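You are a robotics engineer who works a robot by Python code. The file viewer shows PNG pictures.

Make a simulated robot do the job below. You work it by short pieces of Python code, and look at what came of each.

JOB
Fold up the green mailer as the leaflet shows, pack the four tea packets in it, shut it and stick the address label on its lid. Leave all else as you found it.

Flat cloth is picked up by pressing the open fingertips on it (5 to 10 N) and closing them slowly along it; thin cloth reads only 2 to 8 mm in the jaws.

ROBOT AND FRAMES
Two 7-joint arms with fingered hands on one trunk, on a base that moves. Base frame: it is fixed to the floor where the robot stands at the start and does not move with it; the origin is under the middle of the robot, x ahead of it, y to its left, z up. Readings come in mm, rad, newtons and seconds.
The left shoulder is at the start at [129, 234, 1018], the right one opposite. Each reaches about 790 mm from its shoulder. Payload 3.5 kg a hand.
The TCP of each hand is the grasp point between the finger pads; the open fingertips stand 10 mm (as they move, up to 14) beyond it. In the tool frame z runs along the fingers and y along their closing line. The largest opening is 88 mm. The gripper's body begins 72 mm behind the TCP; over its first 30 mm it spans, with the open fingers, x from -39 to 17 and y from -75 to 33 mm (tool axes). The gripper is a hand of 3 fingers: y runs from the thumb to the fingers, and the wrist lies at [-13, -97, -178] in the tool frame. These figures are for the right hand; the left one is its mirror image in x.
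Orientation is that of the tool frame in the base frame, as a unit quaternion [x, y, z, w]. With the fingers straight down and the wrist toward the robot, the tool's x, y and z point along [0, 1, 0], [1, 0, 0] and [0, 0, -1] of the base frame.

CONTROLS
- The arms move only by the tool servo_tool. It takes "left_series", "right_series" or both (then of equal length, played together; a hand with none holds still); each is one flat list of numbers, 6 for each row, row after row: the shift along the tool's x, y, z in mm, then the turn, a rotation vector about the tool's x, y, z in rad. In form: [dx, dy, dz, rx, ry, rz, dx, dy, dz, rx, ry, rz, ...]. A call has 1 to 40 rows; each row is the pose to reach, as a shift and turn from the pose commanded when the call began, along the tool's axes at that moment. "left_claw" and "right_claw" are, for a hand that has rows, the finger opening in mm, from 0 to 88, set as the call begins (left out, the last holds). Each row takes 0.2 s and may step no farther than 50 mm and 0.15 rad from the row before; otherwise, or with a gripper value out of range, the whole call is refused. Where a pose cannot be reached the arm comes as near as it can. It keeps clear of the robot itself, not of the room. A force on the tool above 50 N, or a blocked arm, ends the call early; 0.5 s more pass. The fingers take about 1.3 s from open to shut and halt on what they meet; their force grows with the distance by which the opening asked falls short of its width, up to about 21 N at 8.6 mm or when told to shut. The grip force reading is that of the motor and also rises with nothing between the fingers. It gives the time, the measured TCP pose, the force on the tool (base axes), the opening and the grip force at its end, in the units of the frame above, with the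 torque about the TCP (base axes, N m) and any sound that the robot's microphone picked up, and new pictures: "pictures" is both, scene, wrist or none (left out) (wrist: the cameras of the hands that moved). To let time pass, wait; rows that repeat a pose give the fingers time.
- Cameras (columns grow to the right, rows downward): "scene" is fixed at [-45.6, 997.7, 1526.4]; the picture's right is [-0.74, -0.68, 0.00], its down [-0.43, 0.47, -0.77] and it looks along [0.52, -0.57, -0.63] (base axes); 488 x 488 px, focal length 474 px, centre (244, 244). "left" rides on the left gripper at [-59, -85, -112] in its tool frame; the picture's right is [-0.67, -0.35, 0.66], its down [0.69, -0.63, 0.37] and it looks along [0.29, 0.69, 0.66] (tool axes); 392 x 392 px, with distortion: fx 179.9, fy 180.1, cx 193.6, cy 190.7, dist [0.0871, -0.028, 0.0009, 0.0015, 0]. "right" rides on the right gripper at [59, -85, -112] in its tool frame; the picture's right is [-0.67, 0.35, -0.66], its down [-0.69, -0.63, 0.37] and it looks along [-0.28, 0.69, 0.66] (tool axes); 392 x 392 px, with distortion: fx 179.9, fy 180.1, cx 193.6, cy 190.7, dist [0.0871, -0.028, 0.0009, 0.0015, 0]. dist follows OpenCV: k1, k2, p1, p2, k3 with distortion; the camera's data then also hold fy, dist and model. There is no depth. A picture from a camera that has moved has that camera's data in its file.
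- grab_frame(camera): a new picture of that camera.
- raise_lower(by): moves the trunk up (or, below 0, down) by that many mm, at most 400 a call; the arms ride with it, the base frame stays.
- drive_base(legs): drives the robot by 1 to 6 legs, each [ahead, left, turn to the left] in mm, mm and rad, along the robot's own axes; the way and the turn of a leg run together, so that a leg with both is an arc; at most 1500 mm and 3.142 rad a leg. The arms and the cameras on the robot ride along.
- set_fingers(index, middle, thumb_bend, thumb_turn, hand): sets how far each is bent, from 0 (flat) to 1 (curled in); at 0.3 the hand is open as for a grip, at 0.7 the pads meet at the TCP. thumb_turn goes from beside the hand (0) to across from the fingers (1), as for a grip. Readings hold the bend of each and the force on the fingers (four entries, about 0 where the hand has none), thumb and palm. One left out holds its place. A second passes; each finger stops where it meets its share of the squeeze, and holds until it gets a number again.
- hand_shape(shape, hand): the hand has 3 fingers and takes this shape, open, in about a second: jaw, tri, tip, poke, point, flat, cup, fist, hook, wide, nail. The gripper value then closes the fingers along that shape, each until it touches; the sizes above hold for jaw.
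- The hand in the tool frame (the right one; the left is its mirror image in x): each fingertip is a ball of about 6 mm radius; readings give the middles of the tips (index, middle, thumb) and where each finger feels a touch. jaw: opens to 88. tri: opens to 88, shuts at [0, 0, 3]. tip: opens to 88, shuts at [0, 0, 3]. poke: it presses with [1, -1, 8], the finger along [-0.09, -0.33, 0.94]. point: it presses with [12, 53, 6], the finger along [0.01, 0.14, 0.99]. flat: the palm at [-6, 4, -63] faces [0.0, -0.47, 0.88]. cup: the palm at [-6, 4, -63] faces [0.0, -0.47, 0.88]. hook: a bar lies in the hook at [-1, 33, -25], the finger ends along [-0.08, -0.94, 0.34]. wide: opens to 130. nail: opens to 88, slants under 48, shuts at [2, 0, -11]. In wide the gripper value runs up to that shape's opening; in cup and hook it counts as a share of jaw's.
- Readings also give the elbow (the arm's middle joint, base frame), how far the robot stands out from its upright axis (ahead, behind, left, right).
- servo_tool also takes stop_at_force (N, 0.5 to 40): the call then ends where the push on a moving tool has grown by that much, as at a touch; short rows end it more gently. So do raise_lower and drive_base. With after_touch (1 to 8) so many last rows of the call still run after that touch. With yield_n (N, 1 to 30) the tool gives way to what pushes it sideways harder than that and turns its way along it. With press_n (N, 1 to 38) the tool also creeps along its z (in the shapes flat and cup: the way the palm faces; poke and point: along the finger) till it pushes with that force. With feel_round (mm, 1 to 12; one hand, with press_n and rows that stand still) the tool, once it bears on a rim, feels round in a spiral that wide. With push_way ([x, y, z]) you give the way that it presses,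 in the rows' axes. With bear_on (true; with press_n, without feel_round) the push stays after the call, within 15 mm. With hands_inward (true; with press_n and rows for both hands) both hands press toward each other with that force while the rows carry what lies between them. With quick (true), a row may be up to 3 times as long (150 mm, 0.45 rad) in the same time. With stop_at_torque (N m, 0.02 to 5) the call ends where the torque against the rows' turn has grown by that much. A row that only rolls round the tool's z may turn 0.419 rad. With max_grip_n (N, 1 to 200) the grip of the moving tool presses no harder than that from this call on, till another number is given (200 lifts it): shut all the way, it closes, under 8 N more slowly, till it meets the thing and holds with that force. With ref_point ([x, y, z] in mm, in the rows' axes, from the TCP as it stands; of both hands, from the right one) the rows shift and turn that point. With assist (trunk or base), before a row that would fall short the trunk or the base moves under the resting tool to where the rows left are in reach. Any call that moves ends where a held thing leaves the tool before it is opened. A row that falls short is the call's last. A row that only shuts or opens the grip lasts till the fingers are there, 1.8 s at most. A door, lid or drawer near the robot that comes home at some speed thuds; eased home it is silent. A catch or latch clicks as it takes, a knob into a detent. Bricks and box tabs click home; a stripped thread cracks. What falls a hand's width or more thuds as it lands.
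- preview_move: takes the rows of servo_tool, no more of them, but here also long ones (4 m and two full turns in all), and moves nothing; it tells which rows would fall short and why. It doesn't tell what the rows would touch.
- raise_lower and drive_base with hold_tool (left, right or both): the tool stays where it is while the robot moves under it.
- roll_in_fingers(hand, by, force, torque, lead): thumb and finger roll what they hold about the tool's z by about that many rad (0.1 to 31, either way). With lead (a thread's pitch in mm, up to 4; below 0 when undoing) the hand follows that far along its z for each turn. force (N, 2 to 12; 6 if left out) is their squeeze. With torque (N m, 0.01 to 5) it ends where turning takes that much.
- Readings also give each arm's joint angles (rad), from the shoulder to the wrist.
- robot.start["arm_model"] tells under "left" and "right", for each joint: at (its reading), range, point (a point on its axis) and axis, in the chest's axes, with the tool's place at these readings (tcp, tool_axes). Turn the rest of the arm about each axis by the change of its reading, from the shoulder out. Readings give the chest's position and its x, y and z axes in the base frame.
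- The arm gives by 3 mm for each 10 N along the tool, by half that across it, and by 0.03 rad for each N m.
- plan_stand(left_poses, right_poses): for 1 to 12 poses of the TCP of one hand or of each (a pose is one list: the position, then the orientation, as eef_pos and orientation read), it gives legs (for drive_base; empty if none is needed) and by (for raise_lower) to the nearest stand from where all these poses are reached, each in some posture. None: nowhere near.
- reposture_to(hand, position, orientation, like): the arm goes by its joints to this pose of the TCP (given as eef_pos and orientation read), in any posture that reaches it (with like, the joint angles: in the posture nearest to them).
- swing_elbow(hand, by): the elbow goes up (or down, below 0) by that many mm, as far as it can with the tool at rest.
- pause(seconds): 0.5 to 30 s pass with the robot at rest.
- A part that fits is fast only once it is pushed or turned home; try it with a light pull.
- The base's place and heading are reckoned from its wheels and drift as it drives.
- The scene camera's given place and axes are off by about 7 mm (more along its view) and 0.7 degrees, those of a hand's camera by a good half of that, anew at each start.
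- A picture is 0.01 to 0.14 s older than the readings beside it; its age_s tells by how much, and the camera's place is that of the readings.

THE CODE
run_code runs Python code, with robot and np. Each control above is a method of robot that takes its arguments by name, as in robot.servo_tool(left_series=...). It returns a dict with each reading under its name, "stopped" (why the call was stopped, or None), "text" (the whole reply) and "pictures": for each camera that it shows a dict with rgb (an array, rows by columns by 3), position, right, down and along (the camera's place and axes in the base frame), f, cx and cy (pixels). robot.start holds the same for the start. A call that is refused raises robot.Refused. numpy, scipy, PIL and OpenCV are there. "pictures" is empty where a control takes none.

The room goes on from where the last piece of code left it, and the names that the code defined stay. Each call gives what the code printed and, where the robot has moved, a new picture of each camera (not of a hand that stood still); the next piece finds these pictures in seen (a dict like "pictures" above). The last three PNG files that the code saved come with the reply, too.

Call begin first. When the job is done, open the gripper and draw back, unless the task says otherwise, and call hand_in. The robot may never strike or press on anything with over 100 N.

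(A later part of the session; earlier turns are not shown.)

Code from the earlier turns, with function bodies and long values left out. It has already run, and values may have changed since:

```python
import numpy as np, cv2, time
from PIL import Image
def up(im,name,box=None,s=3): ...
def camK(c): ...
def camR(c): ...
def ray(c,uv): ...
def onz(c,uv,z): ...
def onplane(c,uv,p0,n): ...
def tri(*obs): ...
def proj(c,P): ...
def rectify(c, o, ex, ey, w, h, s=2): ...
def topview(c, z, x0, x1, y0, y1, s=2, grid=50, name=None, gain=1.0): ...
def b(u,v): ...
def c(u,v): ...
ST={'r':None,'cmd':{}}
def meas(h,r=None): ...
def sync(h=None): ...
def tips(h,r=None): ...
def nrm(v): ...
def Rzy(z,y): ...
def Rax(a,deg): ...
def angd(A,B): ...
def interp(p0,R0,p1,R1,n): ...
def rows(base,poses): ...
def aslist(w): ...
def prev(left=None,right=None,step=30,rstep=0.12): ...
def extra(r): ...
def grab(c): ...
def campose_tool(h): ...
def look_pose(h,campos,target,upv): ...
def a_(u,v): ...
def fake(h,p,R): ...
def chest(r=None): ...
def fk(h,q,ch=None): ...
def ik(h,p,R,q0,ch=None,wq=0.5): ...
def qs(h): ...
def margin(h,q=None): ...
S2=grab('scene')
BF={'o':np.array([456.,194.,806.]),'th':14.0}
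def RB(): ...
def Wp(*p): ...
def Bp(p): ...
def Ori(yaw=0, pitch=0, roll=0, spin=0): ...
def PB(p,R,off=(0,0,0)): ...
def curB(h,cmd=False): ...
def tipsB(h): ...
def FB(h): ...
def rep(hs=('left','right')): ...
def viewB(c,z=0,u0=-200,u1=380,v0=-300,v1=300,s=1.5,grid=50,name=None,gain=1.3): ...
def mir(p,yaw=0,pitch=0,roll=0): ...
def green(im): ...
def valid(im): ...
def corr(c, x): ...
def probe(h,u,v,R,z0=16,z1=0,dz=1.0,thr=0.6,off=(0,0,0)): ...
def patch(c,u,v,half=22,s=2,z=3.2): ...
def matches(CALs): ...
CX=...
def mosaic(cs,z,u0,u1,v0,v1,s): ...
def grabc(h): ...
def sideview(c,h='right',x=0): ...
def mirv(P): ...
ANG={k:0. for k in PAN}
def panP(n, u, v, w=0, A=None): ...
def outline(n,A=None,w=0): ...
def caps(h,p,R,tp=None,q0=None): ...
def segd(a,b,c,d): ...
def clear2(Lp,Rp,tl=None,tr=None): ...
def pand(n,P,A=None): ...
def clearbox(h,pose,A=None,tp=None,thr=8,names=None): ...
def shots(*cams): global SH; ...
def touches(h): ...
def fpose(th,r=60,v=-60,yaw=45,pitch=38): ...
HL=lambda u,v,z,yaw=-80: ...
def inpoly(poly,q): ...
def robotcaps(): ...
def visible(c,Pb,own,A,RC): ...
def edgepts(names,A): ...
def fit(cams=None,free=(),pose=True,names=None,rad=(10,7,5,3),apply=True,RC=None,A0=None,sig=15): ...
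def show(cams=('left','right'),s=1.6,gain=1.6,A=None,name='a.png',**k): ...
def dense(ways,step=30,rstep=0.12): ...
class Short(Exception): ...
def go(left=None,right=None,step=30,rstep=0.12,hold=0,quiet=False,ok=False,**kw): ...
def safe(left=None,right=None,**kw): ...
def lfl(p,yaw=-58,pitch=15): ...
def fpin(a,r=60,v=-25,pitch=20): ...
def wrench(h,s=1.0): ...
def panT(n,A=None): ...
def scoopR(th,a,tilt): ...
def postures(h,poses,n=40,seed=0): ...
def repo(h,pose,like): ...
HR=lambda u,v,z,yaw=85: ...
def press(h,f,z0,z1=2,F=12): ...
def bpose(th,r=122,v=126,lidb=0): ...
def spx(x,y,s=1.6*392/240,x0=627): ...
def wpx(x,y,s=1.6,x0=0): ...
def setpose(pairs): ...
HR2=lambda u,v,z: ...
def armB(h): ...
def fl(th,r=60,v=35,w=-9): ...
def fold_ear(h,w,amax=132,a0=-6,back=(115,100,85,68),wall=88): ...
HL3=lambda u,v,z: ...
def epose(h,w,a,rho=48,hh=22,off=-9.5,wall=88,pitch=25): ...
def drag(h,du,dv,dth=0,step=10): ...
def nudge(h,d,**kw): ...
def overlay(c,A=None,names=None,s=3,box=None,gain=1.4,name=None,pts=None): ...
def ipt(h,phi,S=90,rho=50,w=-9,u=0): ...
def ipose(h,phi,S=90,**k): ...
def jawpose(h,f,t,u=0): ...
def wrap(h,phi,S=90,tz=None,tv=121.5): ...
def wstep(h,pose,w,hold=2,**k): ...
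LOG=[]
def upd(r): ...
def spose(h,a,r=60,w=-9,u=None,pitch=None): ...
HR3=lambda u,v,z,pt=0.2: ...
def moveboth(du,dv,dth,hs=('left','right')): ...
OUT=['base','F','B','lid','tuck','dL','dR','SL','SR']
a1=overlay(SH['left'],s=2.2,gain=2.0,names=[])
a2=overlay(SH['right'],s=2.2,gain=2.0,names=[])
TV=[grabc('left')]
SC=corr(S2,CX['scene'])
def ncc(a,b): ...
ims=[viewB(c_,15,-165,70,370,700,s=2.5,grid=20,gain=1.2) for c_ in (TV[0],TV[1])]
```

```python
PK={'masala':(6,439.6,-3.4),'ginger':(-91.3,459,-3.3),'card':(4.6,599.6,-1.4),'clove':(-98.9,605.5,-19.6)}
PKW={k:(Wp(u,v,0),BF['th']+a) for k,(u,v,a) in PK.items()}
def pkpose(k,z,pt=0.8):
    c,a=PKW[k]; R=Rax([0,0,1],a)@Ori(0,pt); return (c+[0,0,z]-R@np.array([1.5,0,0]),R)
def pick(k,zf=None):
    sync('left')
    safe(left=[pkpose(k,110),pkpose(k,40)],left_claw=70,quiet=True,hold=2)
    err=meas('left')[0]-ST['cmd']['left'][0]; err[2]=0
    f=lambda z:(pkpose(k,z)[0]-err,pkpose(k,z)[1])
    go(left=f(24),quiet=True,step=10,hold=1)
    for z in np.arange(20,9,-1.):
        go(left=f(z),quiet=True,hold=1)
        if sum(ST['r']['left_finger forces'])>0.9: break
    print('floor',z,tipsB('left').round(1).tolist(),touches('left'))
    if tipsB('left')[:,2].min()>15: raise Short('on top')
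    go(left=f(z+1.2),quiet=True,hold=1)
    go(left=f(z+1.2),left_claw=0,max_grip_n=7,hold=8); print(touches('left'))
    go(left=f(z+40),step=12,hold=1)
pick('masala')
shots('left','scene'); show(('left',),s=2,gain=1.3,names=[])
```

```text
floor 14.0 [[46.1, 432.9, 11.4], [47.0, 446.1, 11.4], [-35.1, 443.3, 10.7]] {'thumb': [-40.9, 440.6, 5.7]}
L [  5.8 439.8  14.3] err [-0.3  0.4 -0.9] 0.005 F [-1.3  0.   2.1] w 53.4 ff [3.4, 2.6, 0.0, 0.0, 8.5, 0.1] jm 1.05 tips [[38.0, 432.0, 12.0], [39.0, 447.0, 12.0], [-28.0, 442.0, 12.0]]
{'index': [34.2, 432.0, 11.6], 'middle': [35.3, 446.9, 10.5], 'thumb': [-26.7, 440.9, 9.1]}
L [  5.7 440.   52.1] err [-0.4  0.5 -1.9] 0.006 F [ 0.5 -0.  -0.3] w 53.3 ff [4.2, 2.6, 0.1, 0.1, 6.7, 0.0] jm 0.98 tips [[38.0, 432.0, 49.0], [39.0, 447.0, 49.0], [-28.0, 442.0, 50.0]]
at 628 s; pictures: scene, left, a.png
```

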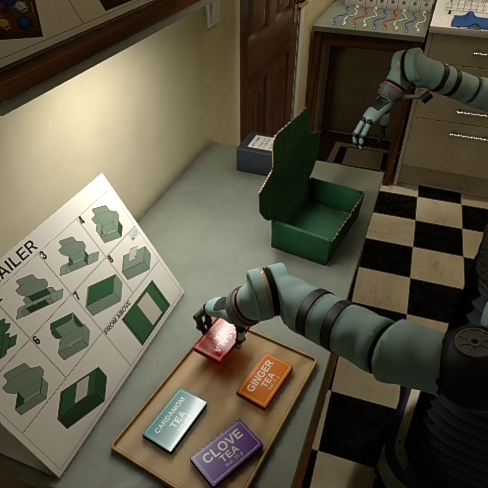

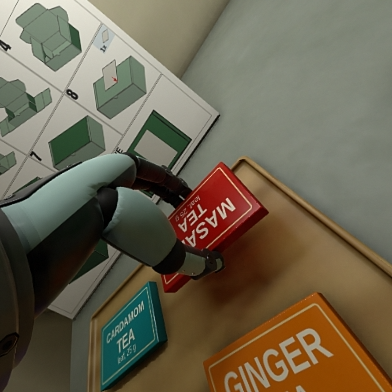

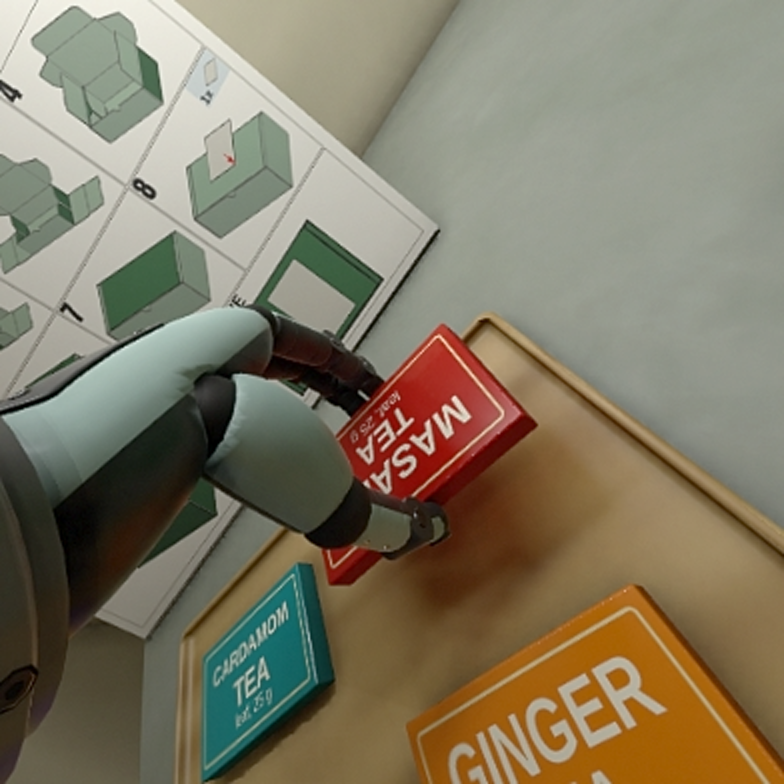

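```python
shots('right','scene'); fit(free=['B','F','lid'],names=OUT,sig=5)
def plpose(v,z,u=12): return PB((u,v,z),Ori(-90,0.8),(1.5,0,0))
def place(v,ztop):
    p,R=ST['cmd']['left']
    safe(left=[(p+[0,0,85],R),PB((-20,290,140),Ori(-60,0.8)),plpose(170,135,0),plpose(v,130,8),plpose(v,ztop+25)],quiet=True,step=25,hold=1)
    err=meas('left')[0]-ST['cmd']['left'][0]; err[2]=0
    f=lambda z:(plpose(v,z)[0]-err,plpose(v,z)[1])
    go(left=f(ztop+14),quiet=True,step=6,hold=1); F0=wrench('left',0.6)[0][2]
    for z in np.arange(ztop+12,ztop+5,-1.):
        go(left=f(z),quiet=True,hold=3)
        if FB('left')[2]-F0>1.3: break
    rep(['left'])
    go(left=f(z+0.5),left_claw=68,max_grip_n=200,hold=3,ok=True,quiet=True)
    go(left=f(130),step=20,quiet=True)
place(-41,3)
shots(); show(('left','right'),s=1.6,gain=1.6,names=[])
```

```text
fit d [ 1.1 -0.7 -0.4] {'B': (88.2, 56), 'F': (83.8, 170), 'lid': (-1.4, 8)} n 596 med 0.25
L [  8.7 -42.5  13.3] err [-1.2 -0.7  0.3] 0.007 F [-0.1 -0.6  1.8] w 53.4 ff [4.2, 2.9, 0.0, 0.1, 8.5, 0.0] jm 0.63 tips [[4.0, -76.0, 9.0], [18.0, -75.0, 10.0], [8.0, -10.0, 10.0]]
at 644 s; pictures: scene, left, a.png
```

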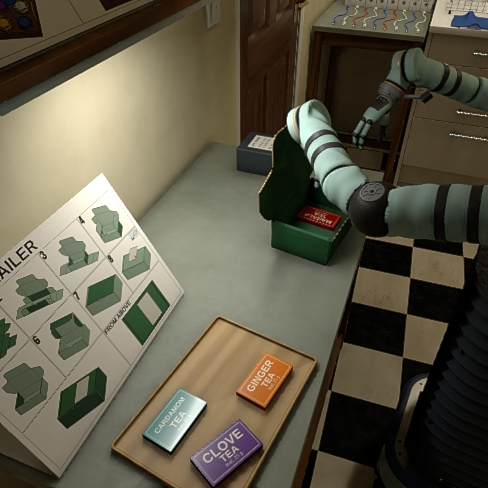

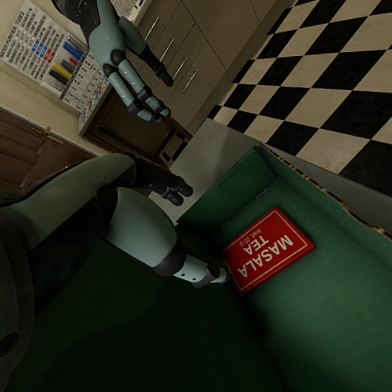

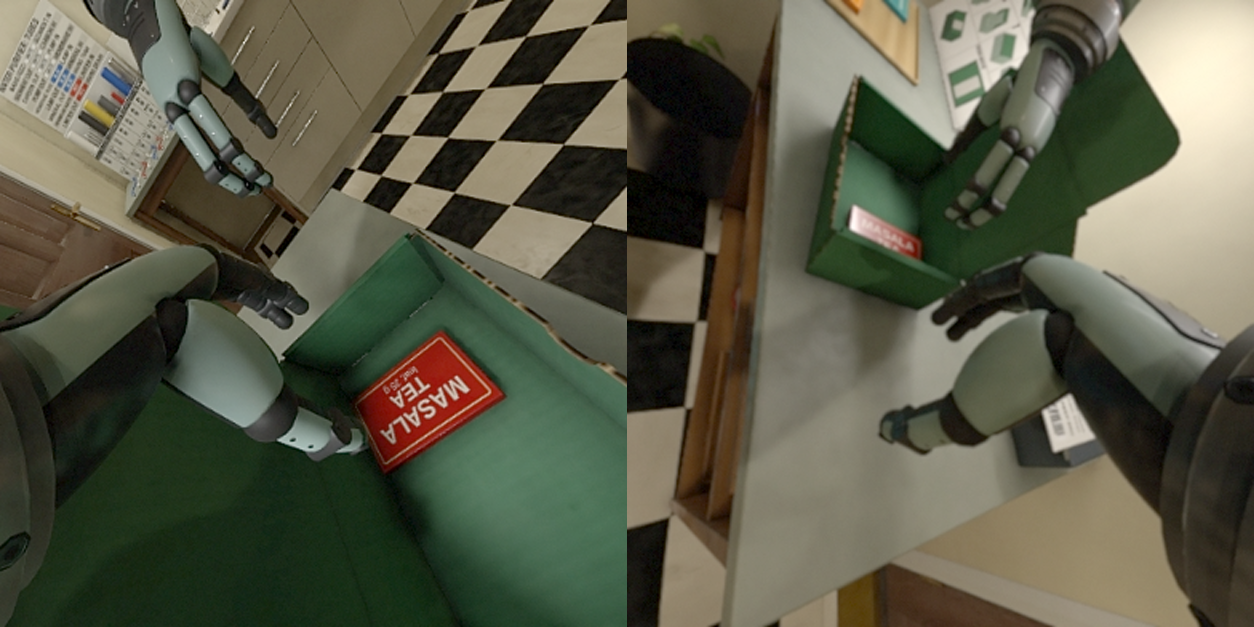

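```python
def leave(): safe(left=[plpose(170,135,0),PB((-20,290,140),Ori(-60,0.8))],quiet=True)
leave(); pick('ginger')
if not 48<ST['r']['left_gripper_width']<60: raise Short('grip')
place(41,3)
```

```text
floor 11.0 [[-53.6, 448.9, 11.0], [-53.7, 462.5, 12.2], [-136.7, 457.5, 12.4]] {'middle': [-52.1, 461.5, 5.9]}
L [-94.6 456.1  15.6] err [ 1.  -0.5  3.4] 0.007 F [ 0.6 -1.2  0.8] w 54.1 ff [3.3, 3.2, 0.1, 0.1, 7.1, 0.0] jm 0.72 tips [[-61.0, 449.0, 13.0], [-61.0, 463.0, 12.0], [-127.0, 458.0, 13.0]]
{'index': [-64.3, 450.0, 13.0], 'middle': [-63.8, 462.9, 12.0], 'thumb': [-123.7, 458.0, 10.8]}
L [-94.2 456.   52.3] err [ 1.4 -0.6  1.3] 0.007 F [ 0.1 -0.   0.2] w 54.1 ff [3.5, 2.9, 0.0, 0.1, 6.5, 0.1] jm 0.65 tips [[-60.0, 449.0, 49.0], [-60.0, 463.0, 48.0], [-127.0, 458.0, 50.0]]
L [11.  40.3 12.1] err [ 0.  -1.5  2.1] 0.008 F [0.7 0.  3.4] w 53.0 ff [3.8, 2.5, 0.0, 0.0, 9.2, 0.0] jm 0.83 tips [[6.0, 7.0, 10.0], [22.0, 7.0, 10.0], [10.0, 73.0, 10.0]]
at 678 s; pictures: scene, left
```

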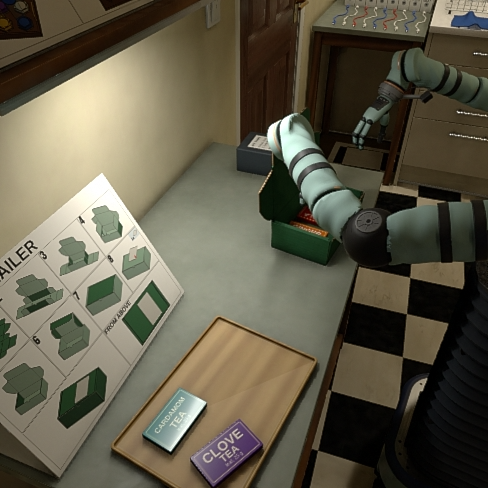

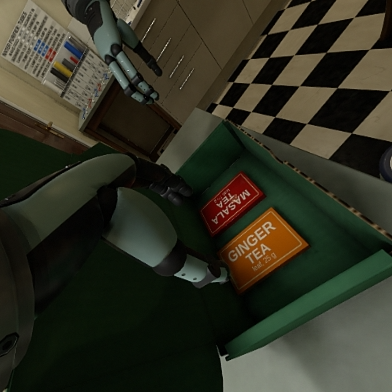

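```python
for k,v in (('card',-41),('clove',41)):
    leave(); pick(k)
    if not 48<ST['r']['left_gripper_width']<60: raise Short('grip')
    place(v,14)
shots(); fit(free=['B','F','lid'],names=OUT,sig=5)
viewB(SH['left'],25,-90,90,-130,130,s=3,grid=20,gain=1.5,name='a.png');
```

```text
floor 14.0 [[41.5, 595.3, 12.1], [41.5, 608.9, 11.1], [-41.2, 600.3, 11.4]] {'middle': [41.2, 607.7, 5.7]}
L [  0.5 599.2  15.3] err [-2.3 -0.2  0.1] 0.006 F [-0.1 -0.2  0.4] w 53.5 ff [4.1, 2.3, 0.0, 0.0, 6.5, 0.1] jm 0.79 tips [[34.0, 594.0, 11.0], [35.0, 608.0, 12.0], [-32.0, 599.0, 12.0]]
{'index': [29.6, 594.1, 12.1], 'middle': [31.0, 607.6, 12.5], 'thumb': [-28.1, 600.1, 11.3]}
L [ -0.1 599.2  54. ] err [-2.9 -0.1  0. ] 0.006 F [-0.6 -0.4 -0.7] w 54.7 ff [4.2, 2.2, 0.1, 0.1, 6.3, 0.0] jm 0.90 tips [[33.0, 594.0, 50.0], [34.0, 608.0, 51.0], [-33.0, 598.0, 50.0]]
L [ 10.7 -42.   24.6] err [ 0.7 -1.3  1.6] 0.007 F [0.1 0.5 3.3] w 54.7 ff [4.0, 2.1, 0.1, 0.1, 6.9, 0.0] jm 0.65 tips [[6.0, -76.0, 21.0], [20.0, -76.0, 21.0], [8.0, -9.0, 21.0]]
  !! heard: click, click
  note: ['heard: click, click']
floor 17.0 [[-67.3, 586.8, 10.9], [-62.6, 601.0, 10.6], [-143.5, 618.1, 8.5]] {'thumb': [-146.6, 618.6, 3.5]}
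L [-104.2  603.6   15.7] err [ 0.5 -1.  -2.5] 0.011 F [0.3 0.3 0.1] w 54.2 ff [4.1, 2.1, 0.0, 0.0, 6.7, 0.0] jm 0.60 tips [[-77.0, 589.0, 12.0], [-70.0, 602.0, 13.0], [-137.0, 615.0, 12.0]]
{'index': [-80.7, 590.0, 14.0], 'middle': [-76.1, 603.5, 12.1], 'thumb': [-133.0, 613.9, 12.7]}
L [-105.   605.6   55.1] err [-0.3  1.  -1.9] 0.010 F [-0.4  0.7  0.1] w 54.2 ff [4.1, 2.0, 0.0, 0.1, 6.1, 0.0] jm 0.56 tips [[-78.0, 591.0, 52.0], [-71.0, 604.0, 53.0], [-138.0, 617.0, 51.0]]
L [11.1 41.  26.3] err [1.2 0.3 2.3] 0.008 F [-0.3  0.7  2.1] w 55.0 ff [3.8, 2.1, 0.0, 0.0, 6.6, 0.0] jm 0.85 tips [[6.0, 10.0, 23.0], [22.0, 9.0, 23.0], [11.0, 76.0, 23.0]]
fit d [0.8 2.  0.2] {'B': (89.8, 76), 'F': (87.8, 167), 'lid': (-3.7, 6)} n 536 med 0.44
at 742 s; pictures: scene, a.png
```

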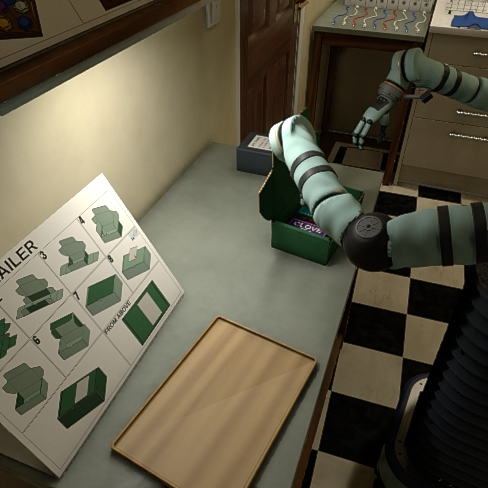

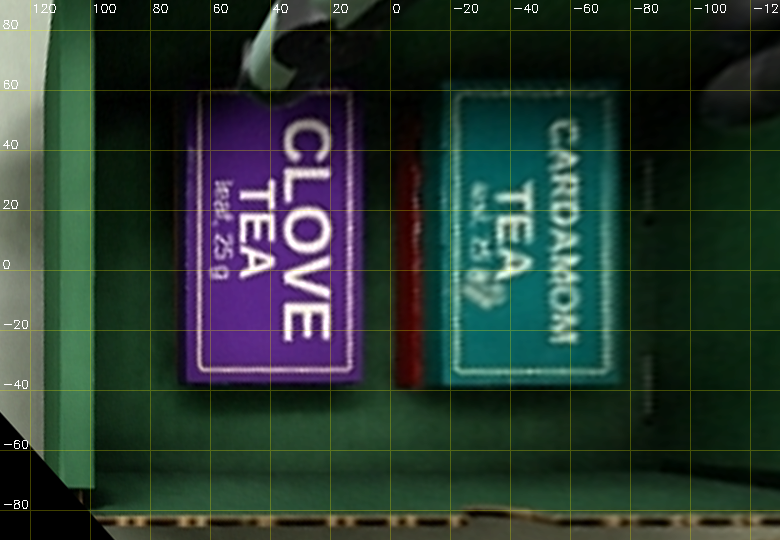

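```python
import re
for i,t in enumerate(LOG):
    if 'heard' in t:
        for j in range(i-4,i+2):
            L=LOG[j].split('\n'); g=lambda k:[l for l in L if l.startswith(k)][0]
            print(j,g('t:'),Bp(eval(g('left_eef_pos').split(':')[1])).round(),g('left_wrist_force'),g('left_finger forces'),[l for l in L if 'heard' in l])
safe(left=PB((-5,-10,125),Ori(-90,-12)),right=PB((-5,-200,150),Ori(75,10)),quiet=True,hold=1); cA=grabc('left')
safe(left=PB((-20,230,150),Ori(-70,10)),quiet=True); safe(right=PB((-5,10,125),Ori(90,-12)),quiet=True,hold=1); cB=grabc('right')
def wallview(c,s): 
    R=RB(); im=rectify(c,Wp(s*-75,s*103,45),s*R[:,0],-R[:,2],150,65,6); return (255*(im/255.)**(1/2.3)).astype(np.uint8)
Image.fromarray(np.vstack([wallview(cA,-1),wallview(cB,1)])).save('a.png')
```

```text
141 t: 705.1 [  8. -44.  27.] left_wrist_force: [0.0, 0.3, -0.4] left_finger forces: [4.1, 2.3, 0.0, 0.1, 6.3, 0.0] []
142 t: 706.0 [ 10. -44.  26.] left_wrist_force: [0.7, 0.1, 0.9] left_finger forces: [4.2, 2.2, 0.0, 0.0, 6.2, 0.0] []
143 t: 706.9 [ 10. -44.  26.] left_wrist_force: [-0.2, 0.0, 0.3] left_finger forces: [4.1, 2.3, 0.1, 0.0, 6.2, 0.0] []
144 t: 707.8 [ 10. -44.  25.] left_wrist_force: [0.0, 0.5, 3.3] left_finger forces: [4.0, 2.1, 0.1, 0.1, 6.9, 0.0] []
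145 t: 709.6 [ 10. -44.  24.] left_wrist_force: [0.1, 0.7, 0.9] left_finger forces: [0.0, 0.0, 0.0, 0.0, 0.0, 0.0] ['heard: click, click']
146 t: 711.3 [  8. -43. 132.] left_wrist_force: [-0.1, 0.1, -0.1] left_finger forces: [0.0, 0.1, 0.0, 0.1, 0.0, 0.0] []
at 750 s; pictures: scene, right, left, a.png
```

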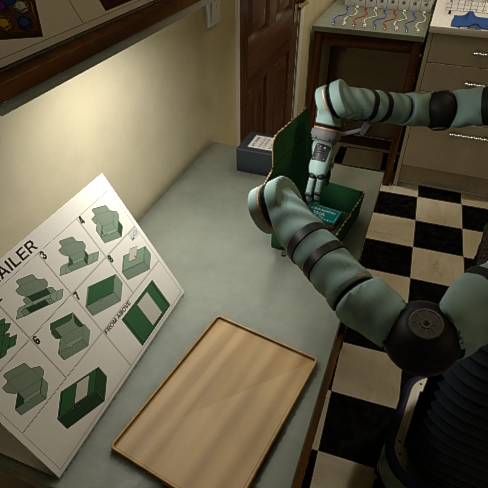

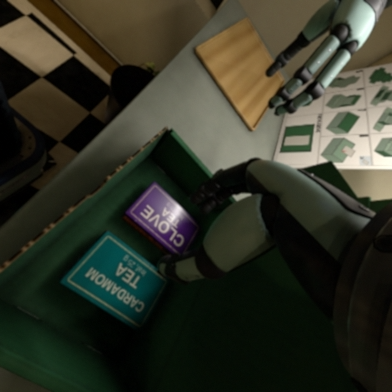

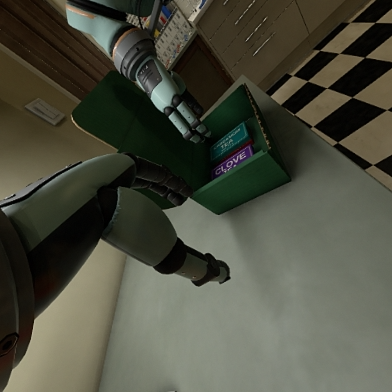

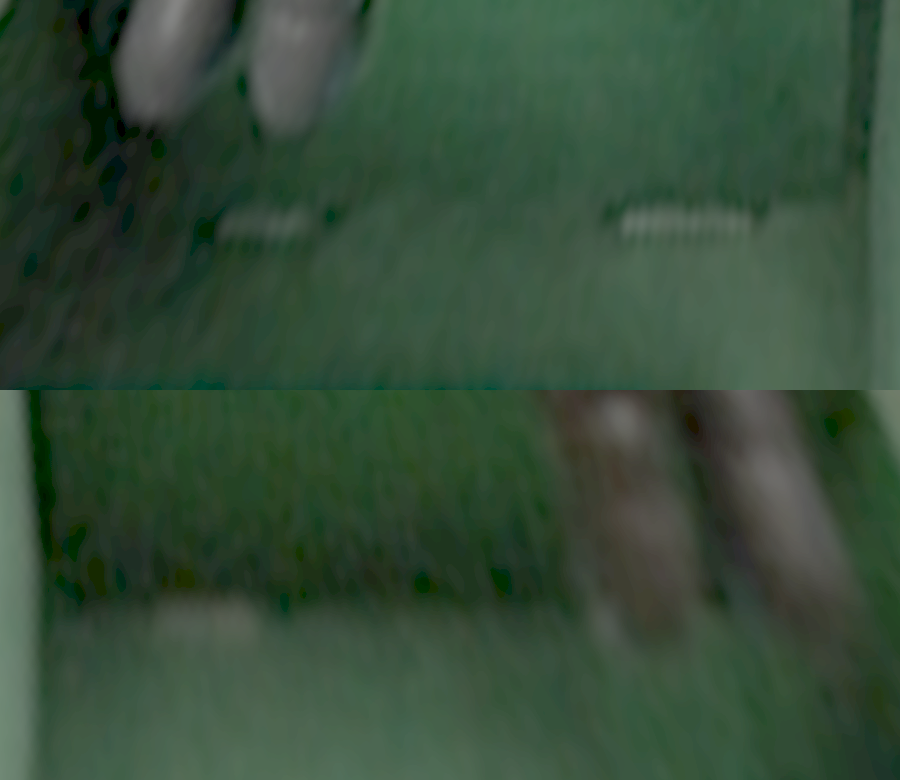

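```python
safe(right=PB((0,-110,125),Ori(90,0)),left=PB((0,110,125),Ori(-90,0)),quiet=True,left_claw=30,right_claw=30,hold=4)
shots(); fit(free=['B','F','lid'],names=OUT,sig=5)
def resq(h,u=0,z=28):
    s=1 if h=='left' else -1; P_=lambda z,dv=0:PB((u,s*(110+dv),z),Ori(-s*90,0))
    safe(**{h:P_(z)},step=15,hold=1)
    go(**{h:P_(z),h+'_claw':0},max_grip_n=200,hold=8,ok=True); print(touches(h))
    upd(robot.pause(seconds=1.5))
    go(**{h:P_(z-2)},hold=3,ok=True); go(**{h:P_(z+1)},hold=3,ok=True,quiet=True)
    go(**{h:P_(z+1),h+'_claw':30},hold=5,ok=True,quiet=True); upd(robot.pause(seconds=1.5))
    safe(**{h:P_(125)},quiet=True)
resq('left'); resq('right')
```

```text
fit d [-1.3 -1.3 -0.1] {'B': (89.5, 13), 'F': (88.4, 162), 'lid': (-4.1, 6)} n 575 med 0.48
L [  0.  108.8  28.2] err [ 0.  -1.2  0.2] 0.006 F [-0.5  0.1 -0.3] w 29.1 ff [0.0, 0.0, 0.1, 0.0, 0.0, 0.0] jm 0.87 tips [[-4.0, 88.0, 24.0], [9.0, 88.0, 24.0], [-0.0, 131.0, 25.0]]
  !! heard: click, click
L [ -0.5 108.6  28.7] err [-0.5 -1.4  0.7] 0.008 F [0.  0.5 0.7] w 0.4 ff [14.9, 6.8, 0.0, 0.0, 21.5, 0.0] jm 0.87 tips [[-6.0, 103.0, 25.0], [8.0, 102.0, 25.0], [-1.0, 119.0, 27.0]]
  stopped: None ['heard: click, click']
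{'index': [-4.8, 106.8, 25.2], 'middle': [7.9, 106.5, 25.9], 'thumb': [-0.7, 116.4, 26.5]}
L [ -0.5 108.6  28.4] err [-0.5 -1.4  2.4] 0.009 F [0.6 0.5 3.1] w 0.5 ff [15.3, 7.2, 0.1, 0.1, 22.3, 0.1] jm 0.87 tips [[-6.0, 103.0, 24.0], [8.0, 102.0, 25.0], [-1.0, 119.0, 27.0]]
R [   0.8 -110.    25.7] err [ 0.8  0.  -2.3] 0.008 F [-0.3  0.1  0. ] w 29.5 ff [0.0, 0.0, 0.1, 0.1, 0.0, 0.1] jm 0.93 tips [[-5.0, -89.0, 23.0], [10.0, -89.0, 23.0], [1.0, -131.0, 24.0]]
R [   0.9 -110.1   25.9] err [ 0.9 -0.1 -2.1] 0.007 F [ 0.2  0.1 -0.4] w 7.2 ff [14.1, 4.6, 0.0, 0.0, 19.2, 0.0] jm 0.93 tips [[-5.0, -102.0, 23.0], [11.0, -101.0, 23.0], [1.0, -117.0, 24.0]]
{'index': [-4.4, -104.0, 22.8], 'middle': [10.9, -104.3, 23.5], 'thumb': [1.1, -114.4, 23.7]}
R [   0.9 -109.9   25.2] err [ 0.9  0.1 -0.8] 0.008 F [-0.3 -1.8  2.2] w 7.2 ff [13.8, 4.8, 0.0, 0.0, 19.8, 0.1] jm 0.93 tips [[-4.0, -102.0, 23.0], [11.0, -101.0, 23.0], [1.0, -117.0, 23.0]]
at 779 s; pictures: scene, right, left
```

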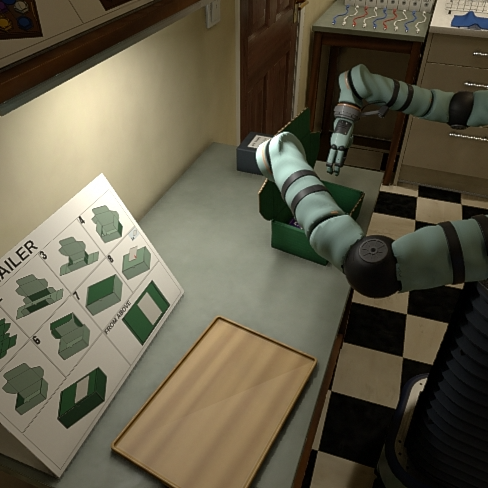

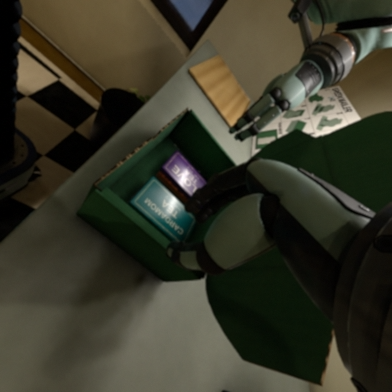

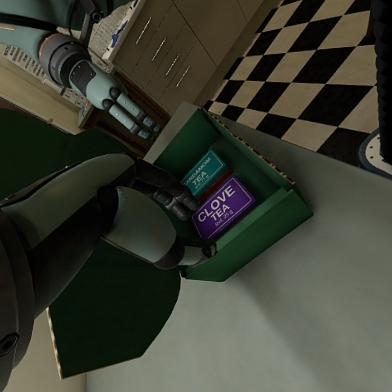

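```python
resq('left')
for u in (-33,28):
    safe(right=PB((u,-110,125),Ori(90,0)),quiet=True); resq('right',u,26)
```

```text
L [  0.6 108.8  27.7] err [ 0.6 -1.2 -0.3] 0.010 F [-0.  -0.5  0.9] w 31.0 ff [0.1, 0.1, 0.0, 0.0, 0.0, 0.1] jm 0.87 tips [[-4.0, 88.0, 25.0], [9.0, 87.0, 25.0], [1.0, 131.0, 24.0]]
L [  0.6 108.9  28. ] err [ 0.6 -1.1  0. ] 0.010 F [ 0.5 -1.4 -0.3] w 2.2 ff [14.3, 5.7, 0.0, 0.0, 19.2, 0.0] jm 0.87 tips [[-4.0, 104.0, 24.0], [10.0, 102.0, 25.0], [1.0, 120.0, 26.0]]
{'index': [-4.4, 106.6, 24.6], 'middle': [9.0, 107.6, 25.6], 'thumb': [0.9, 116.0, 26.2]}
L [  0.6 108.8  27.6] err [ 0.6 -1.2  1.6] 0.010 F [ 1.1 -0.8  3.3] w 2.2 ff [15.7, 5.8, 0.0, 0.0, 20.6, 0.0] jm 0.87 tips [[-4.0, 104.0, 24.0], [10.0, 102.0, 24.0], [1.0, 120.0, 25.0]]
R [ -32.3 -110.4   23.6] err [ 0.7 -0.4 -2.4] 0.006 F [ 1.1 -0.5  0.1] w 30.7 ff [0.0, 0.3, 0.1, 0.0, 0.0, 0.0] jm 0.98 tips [[-37.0, -90.0, 20.0], [-23.0, -90.0, 21.0], [-33.0, -132.0, 21.0]]
R [ -32.2 -110.3   23.6] err [ 0.8 -0.3 -2.4] 0.007 F [ 0.8  0.4 -0.2] w 3.9 ff [14.5, 4.9, 0.0, 0.0, 19.3, 0.1] jm 0.97 tips [[-37.0, -103.0, 20.0], [-24.0, -101.0, 21.0], [-32.0, -119.0, 22.0]]
{'index': [-36.6, -105.6, 19.8], 'middle': [-24.2, -105.1, 22.1], 'thumb': [-31.9, -114.8, 22.2]}
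R [ -31.8 -110.3   23.3] err [ 1.2 -0.3 -0.7] 0.008 F [-0.4  1.1  3.3] w 3.8 ff [15.6, 5.1, 0.0, 0.0, 19.6, 0.0] jm 0.97 tips [[-37.0, -102.0, 19.0], [-24.0, -101.0, 21.0], [-33.0, -118.0, 21.0]]
R [  28.5 -110.3   24. ] err [ 0.5 -0.3 -2. ] 0.006 F [ 0.2 -0.6 -0.7] w 29.9 ff [0.0, 0.2, 0.0, 0.1, 0.0, 0.0] jm 0.88 tips [[23.0, -90.0, 21.0], [38.0, -89.0, 21.0], [29.0, -133.0, 22.0]]
R [  28.7 -110.4   24. ] err [ 0.7 -0.4 -2. ] 0.003 F [1.2 0.4 0.3] w 2.8 ff [15.7, 5.7, 0.0, 0.0, 21.7, 0.0] jm 0.88 tips [[21.0, -104.0, 21.0], [38.0, -102.0, 20.0], [27.0, -118.0, 21.0]]
{'index': [20.6, -107.1, 21.2], 'middle': [37.8, -106.7, 20.9], 'thumb': [27.8, -115.7, 21.1]}
R [  28.4 -110.3   23.7] err [ 0.4 -0.3 -0.3] 0.008 F [-0.4  0.2  4.6] w 2.7 ff [14.7, 6.8, 0.1, 0.1, 21.4, 0.0] jm 0.88 tips [[26.0, -104.0, 21.0], [38.0, -102.0, 20.0], [29.0, -119.0, 21.0]]
at 821 s; pictures: scene, right, left
```

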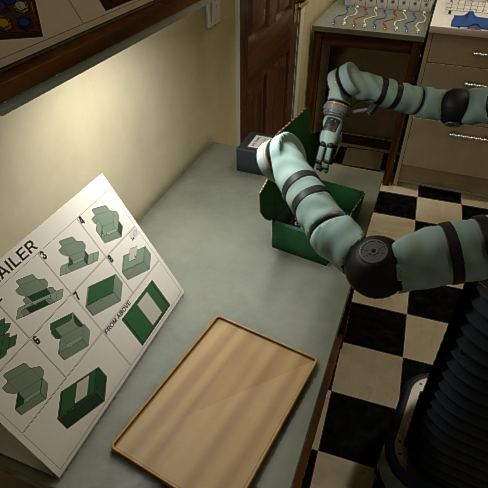

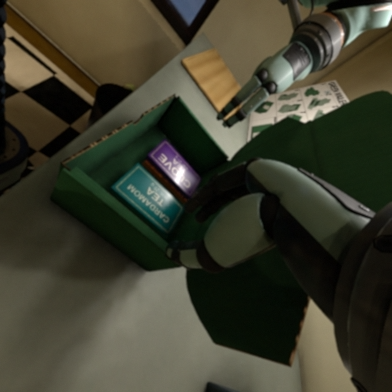

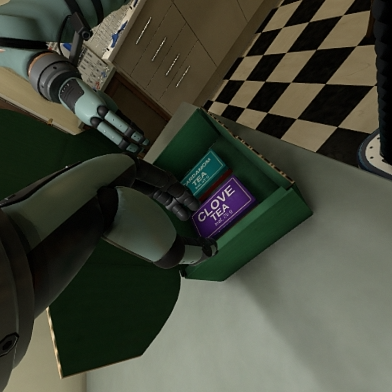

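```python
safe(left=PB((-20,240,170),Ori(-70,10)),right=PB((-60,-120,150),Ori(45,0)),quiet=True)
shots(); fit(free=['B','F','lid','tuck','dL','dR'],names=OUT,sig=5); print(BF)
def twrap(t,v=74,rho=48,sf=119):
    A=dict(ANG,tuck=t)
    th=panP('tuck',277+rho,v,-9,A); f=panP('lid',143.6+sf,v,9,A)
    zd=np.array([np.interp(t,[0,100],[0.05,-0.3]),-1,np.interp(t,[0,100],[-0.25,-0.15])]); zd=nrm(zd)
    y=f-th; y=y-zd*(y@zd); w=np.linalg.norm(y)
    R=Rzy(zd,y); return PB((f+th)/2,R,(0,0,2.3)),w-12
def tipsfor(w,h='left'):
    s=-1 if h=='left' else 1; return [[5*s,w/2+6,2.5],[-9*s,w/2+6,3],[0,-w/2-6,1.5]]
FH=lambda z,h='right',v=25: PB((-73,v if h=='right' else -v,z),Ori(0,-2))
for t in (0,30,60,90,105):
    p,w=twrap(t); print(t,round(w),clearbox('left',p,dict(ANG,tuck=t),tipsfor(w),thr=5),clear2(p,FH(45),tipsfor(w),tipsfor(5,'right'))[0])
ps=postures('left',[twrap(t)[0] for t in (0,15,30,45,60,75,90,105)],14)
for x_ in ps[:5]: print(*x_)
print(qs('left'))
```

```text
fit d [ 1.5 -1.3  0.2] {'B': (88.6, 58), 'F': (87.5, 193), 'lid': (-1.5, 6), 'tuck': (0.0, 150), 'dL': (-1.1, 36), 'dR': (1.5, 72)} n 635 med 0.49
{'o': array([461.308, 187.736, 800.   ]), 'th': np.float64(13.401051433920736)}
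0 51 [('thumb', 'tuck', -2), ('index', 'lid', -4), ('index', 'tuck', 2), ('index', 'dL', -4)] [(112, 'fore', 'cam'), (123, 'middle', 'palm')]
30 48 [('thumb', 'tuck', -2), ('index', 'lid', -7), ('index', 'tuck', -1), ('index', 'dL', -6)] [(121, 'middle', 'palm'), (129, 'middle', 'index')]
60 42 [('thumb', 'tuck', -1), ('index', 'lid', -8), ('index', 'tuck', -2), ('index', 'dL', -4), ('middle', 'lid', 4), ('middle', 'dL', 1)] [(119, 'middle', 'palm'), (126, 'middle', 'index')]
90 33 [('palm', 'dL', -1), ('thumb', 'tuck', 0), ('index', 'lid', -8), ('index', 'tuck', -3), ('index', 'dL', -3), ('middle', 'lid', -4), ('middle', 'dL', -8)] [(117, 'middle', 'palm'), (119, 'thumb', 'palm')]
105 28 [('palm', 'dL', -3), ('thumb', 'tuck', -1), ('index', 'lid', -8), ('index', 'tuck', -3), ('index', 'dL', -3), ('middle', 'lid', -8), ('middle', 'dL', -7)] [(110, 'thumb', 'palm'), (116, 'middle', 'palm')]
0.32 0.0 1.11 [ 1.48  0.58 -0.91  0.71 -1.78  1.92 -1.54] [ 0.91  0.62 -0.45  1.28 -1.61  1.11 -2.69] [-184.  302.  343.]
0.31 0.0 1.03 [ 1.51  0.6  -1.05  0.71 -1.63  1.86 -1.53] [ 0.95  0.68 -0.56  1.28 -1.49  1.03 -2.69] [-184.  305.  353.]
0.28 0.0 0.9 [ 1.6   0.64 -1.33  0.71 -1.32  1.75 -1.54] [ 1.02  0.78 -0.76  1.29 -1.23  0.9  -2.73] [-183.  306.  373.]
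0.24 0.0 0.84 [ 1.64  0.65 -1.45  0.71 -1.19  1.71 -1.55] [ 1.06  0.81 -0.85  1.29 -1.11  0.84 -2.76] [-183.  305.  382.]
0.2 0.0 0.79 [ 1.69  0.65 -1.6   0.71 -1.04  1.68 -1.58] [ 1.11  0.85 -0.95  1.29 -0.98  0.79 -2.8 ] [-183.  302.  393.]
[ 0.848  1.107 -0.518  1.621  2.215 -1.353 -0.401]
at 823 s; pictures: scene, right, left
```

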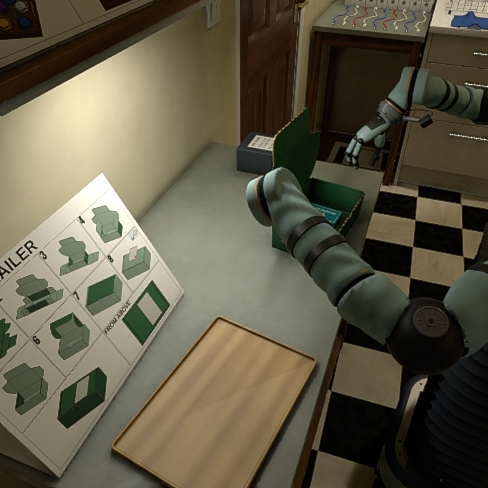

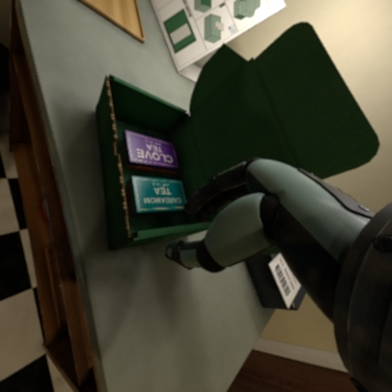

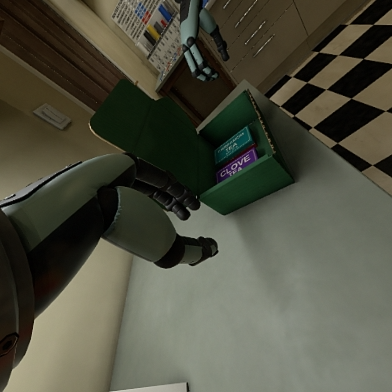

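```python
def twotip(h,I,T,zd):
    s=-1 if h=='left' else 1; zd=nrm(zd); d=np.array(I)-np.array(T); d=d-zd*(d@zd); L=np.linalg.norm(d); W=np.sqrt(L*L-25)
    R=Rzy(zd,d); R=R@Rax([0,0,1],np.degrees(np.arctan2(5*s,W)))
    return PB((np.array(I)+np.array(T))/2,R,(2.5*s,0,2.0)),float(W-12)
LID0=87.
def twrap(t,v=80,rho=48,gap=0):
    A=dict(ANG,tuck=t,lid=LID0-ANG['B']); a=np.radians(np.interp(t,[0,100],[14,10]))
    I=panP('tuck',277+rho,v,-9.5-np.interp(t,[0,60],[4,1])-gap,A); T=panP('lid',143.6+np.interp(t,[0,50,105],[119,117,108]),v-2,6.5+gap,A)
    return twotip('left',I,T,[np.sin(a),-np.cos(a),0])
for t in (0,30,60,90,108):
    p,w=twrap(t); print(t,round(w),clearbox('left',p,dict(ANG,tuck=t),tipsfor(w),thr=6),clear2(p,FH(45),tipsfor(w),tipsfor(5,'right')))
upd(robot.raise_lower(by=-50)); sync()
p0,w0=twrap(0,gap=7); p00=(p0[0]-p0[1][:,2]*60,p0[1])
print(prev(left=[p00,p0]+[twrap(t)[0] for t in (30,60,90,108)]).split('\n')[0], prev(right=[FH(130),FH(45)]).split('\n')[0])
```

```text
0 53 [('thenar', 'dL', 6), ('thumb', 'lid', -1), ('thumb', 'dL', 5), ('index', 'tuck', -3)] ([(104, 'cam', 'cam'), (106, 'fore', 'cam')], 'low', [(90, 'fore'), (80, 'thenar')], 'ik', np.float64(0.0), np.float64(0.0), 'jm', 0.13, 0.58)
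30 51 [('thenar', 'dL', 5), ('thumb', 'lid', 0), ('thumb', 'dL', 5), ('index', 'tuck', -4)] ([(101, 'fore', 'cam'), (117, 'fore', 'brk')], 'low', [(87, 'fore'), (80, 'thenar')], 'ik', np.float64(0.0), np.float64(0.0), 'jm', 0.0, 0.58)
60 47 [('thenar', 'dL', 4), ('thumb', 'lid', 0), ('thumb', 'dL', 4), ('index', 'tuck', -5)] ([(110, 'fore', 'cam'), (128, 'fore', 'brk')], 'low', [(83, 'cam'), (80, 'thenar')], 'ik', np.float64(4.2), np.float64(0.0), 'jm', 0.09, 0.58)
90 40 [('thenar', 'dL', 1), ('thumb', 'lid', 0), ('thumb', 'dL', 3), ('index', 'tuck', -2)] ([(118, 'fore', 'cam'), (118, 'index', 'palm')], 'low', [(68, 'cam'), (80, 'thenar')], 'ik', np.float64(13.7), np.float64(0.0), 'jm', 0.09, 0.58)
108 34 [('palm', 'dL', 5), ('thenar', 'dL', -2), ('thumb', 'lid', 0), ('thumb', 'dL', 2), ('index', 'tuck', -1)] ([(106, 'index', 'palm'), (115, 'index', 'index')], 'low', [(66, 'cam'), (80, 'thenar')], 'ik', np.float64(17.9), np.float64(0.0), 'jm', 0.1, 0.58)
every row is in reach every row is in reach
at 824 s; pictures: scene, right, left
```

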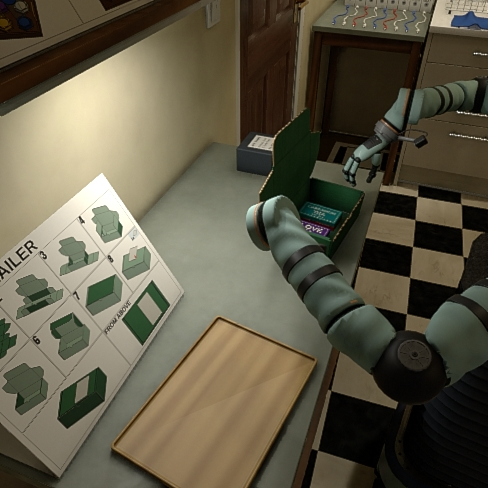

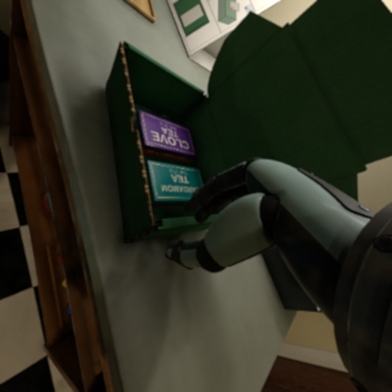

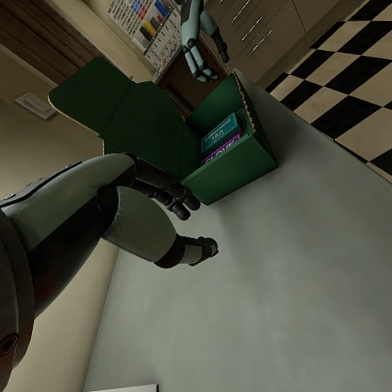

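```python
def twrap(t,v=80,rho=48,gap=0):
    A=dict(ANG,tuck=t,lid=LID0-ANG['B']); a=np.radians(15.5)
    I=panP('tuck',277+rho,v,-9.5-np.interp(t,[0,60,100],[4,3,1])-gap,A); T=panP('lid',143.6+np.interp(t,[0,50,105],[119,117,110]),v-2,6.5+gap,A)
    return twotip('left',I,T,[np.sin(a),-np.cos(a),0])
def holdfront(h,F=8):
    safe(**{h:[FH(130,h),FH(48,h)],h+'_claw':30},quiet=True,hold=1,step=20)
    go(**{h:FH(48,h),h+'_claw':0},max_grip_n=200,hold=6,quiet=True); print(touches(h))
    for k in range(9):
        nudge(h,[0,0,-1],quiet=True,hold=1)
        if FB(h)[2]>F: break
    rep([h])
holdfront('right')
p0,w0=twrap(0,gap=8); p00=(p0[0]-p0[1][:,2]*60,p0[1])
safe(left=p00,left_claw=w0,quiet=True,hold=2); print(armB('left'),qs('left'))
safe(left=p0,step=12,hold=1)
for t in (0,12,24,36):
    p,w=twrap(t); go(left=p,quiet=True,hold=1,step=10,**({'left_claw':w} if t==0 else {})); print(t,ST['r']['left_finger forces'],touches('left'),FB('right').round(1))
    if max(ST['r']['left_finger forces'])>12: break
shots(); ANG['tuck']=28; fit(free=['lid','tuck','dL'],names=OUT,rad=(14,10,7,5,3)); show(('left','right','scene'),s=1.3,gain=1.7,names=OUT)
```

```text
{'index': [-72.8, 30.6, 43.9], 'middle': [-72.7, 17.2, 44.3], 'thumb': [-75.9, 26.1, 45.5]}
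R [-73.2  24.3  46.7] err [-0.2 -0.7  3.7] 0.008 F [0.9 0.2 8. ] w 0.0 ff [16.5, 6.5, 0.1, 0.1, 21.5, 0.1] jm 0.59 tips [[-70.0, 30.0, 43.0], [-69.0, 16.0, 43.0], [-79.0, 26.0, 44.0]]
(array([-301.,  326.,   65.]), array([-26., 298., 141.])) [ 0.674  0.36   0.016  1.468  2.51  -0.803 -0.663]
L [ 86.5  80.5 224.5] err [ 1.9 -1.  -0.4] 0.008 F [0.1 0.1 0.1] w 58.9 ff [0.0, 0.0, 0.0, 0.1, 0.0, 0.1] jm 0.44 tips [[104.0, 82.0, 257.0], [114.0, 85.0, 247.0], [67.0, 72.0, 195.0]]
0 [0.4, 0.0, 0.1, 0.1, 0.7, 0.0] {'index': [85.0, 96.1, 261.3], 'thumb': [78.9, 74.5, 194.7]} [0.1 1.6 7.5]
12 [2.3, 0.1, 0.1, 0.1, 2.8, 0.0] {'index': [76.4, 97.4, 262.4], 'thumb': [75.6, 74.4, 197.7]} [0.9 1.1 7.9]
24 [4.0, 0.1, 0.0, 0.0, 4.8, 0.0] {'index': [66.6, 96.0, 262.0], 'thumb': [74.1, 71.7, 194.1]} [0.9 0.9 8.1]
36 [4.8, 0.0, 0.1, 0.0, 5.3, 0.0] {'index': [56.2, 97.1, 260.2], 'thumb': [70.4, 72.8, 193.0]} [ 1.7 -0.1  7.2]
fit d [-1.4  0.1  0.2] {'lid': (1.2, 4), 'tuck': (18.3, 95), 'dL': (0.5, 18)} n 357 med 0.39
at 842 s; pictures: scene, right, left, a.png
```

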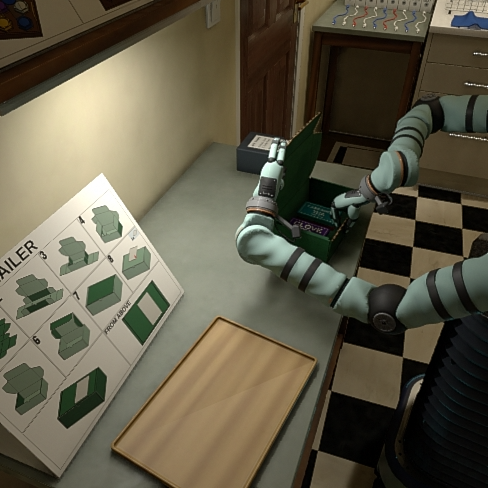

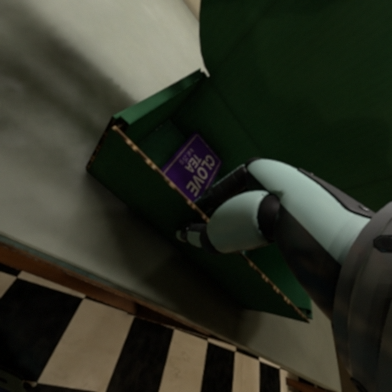

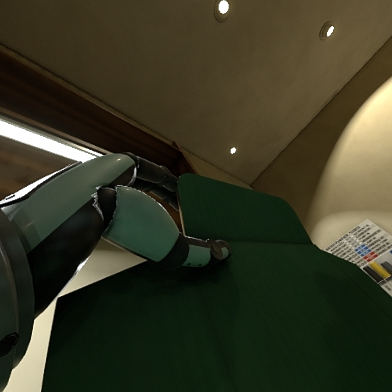

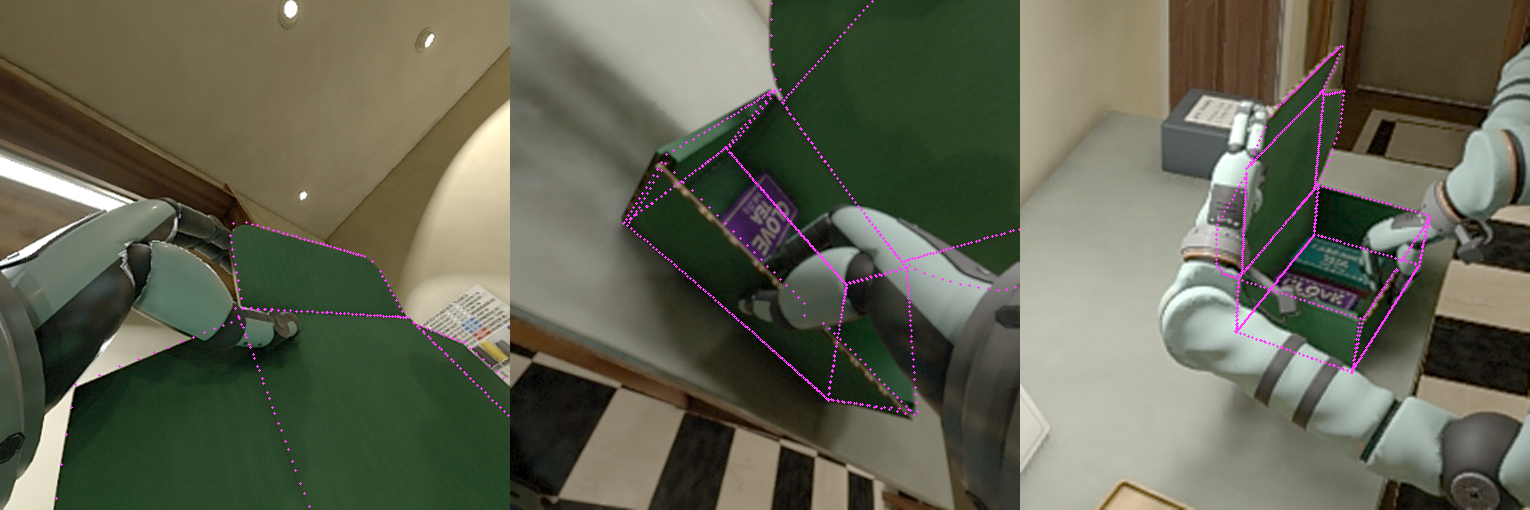

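```python
last=53
for t in (50,64,78,92,104):
    p,w=twrap(t); kw={}
    if abs(w-last)>3.2: kw={'left_claw':w}; last=w
    r=go(left=p,quiet=True,hold=2,step=10,ok=True,**kw); print(t,ST['r']['left_finger forces'],touches('left'),FB('right').round(1),armB('left')[0])
    if r['stopped'] or max(ST['r']['left_finger forces'])>12: break
shots(); ANG['tuck']=t-10; fit(free=['lid','tuck','dL'],names=OUT,rad=(20,14,10,7,5,3)); show(('left','scene'),s=1.5,gain=1.7,names=OUT)
```

```text
50 [6.2, 0.0, 0.0, 0.0, 5.8, 0.1] {'index': [44.7, 96.2, 256.3], 'thumb': [70.0, 76.9, 196.2]} [1.5 0.2 7.9] [-239.  265.  102.]
64 [5.4, 0.0, 0.0, 0.0, 5.0, 0.0] {'index': [34.6, 96.3, 245.6], 'thumb': [72.6, 81.2, 189.3]} [1.5 1.4 6.7] [-231.  266.  113.]
78 [4.2, 0.0, 0.1, 0.1, 6.3, 0.1] {'index': [26.9, 93.4, 234.6], 'thumb': [76.0, 80.6, 189.6]} [0.4 1.7 6.3] [-219.  262.  125.]
L [ 54.9  79.6 207.3] err [0. 0. 0.] 0.000 F [-1.4 -0.9  3.7] w 36.1 ff [3.0, 0.1, 0.1, 0.0, 3.7, 0.0] jm 0.00 tips [[35.0, 71.0, 224.0], [46.0, 74.0, 232.0], [70.0, 82.0, 190.0]]
  stopped: stopped in row 4 (left hand): the held thing left the tool; the commanded pose is now the measured one ['stopped in row 4 (left hand): the held thing left the tool; the commanded pose is now the measured one']
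92 [3.0, 0.1, 0.1, 0.0, 3.7, 0.0] {'index': [35.0, 71.3, 218.4], 'thumb': [77.5, 99.8, 184.9]} [1.2 1.8 1.9] [-211.  262.  136.]
fit d [-0.  2. -0.] {'lid': (-2.6, 5), 'tuck': (83.3, 160), 'dL': (3.2, 34)} n 413 med 0.43
at 846 s; pictures: scene, left, a.png
```

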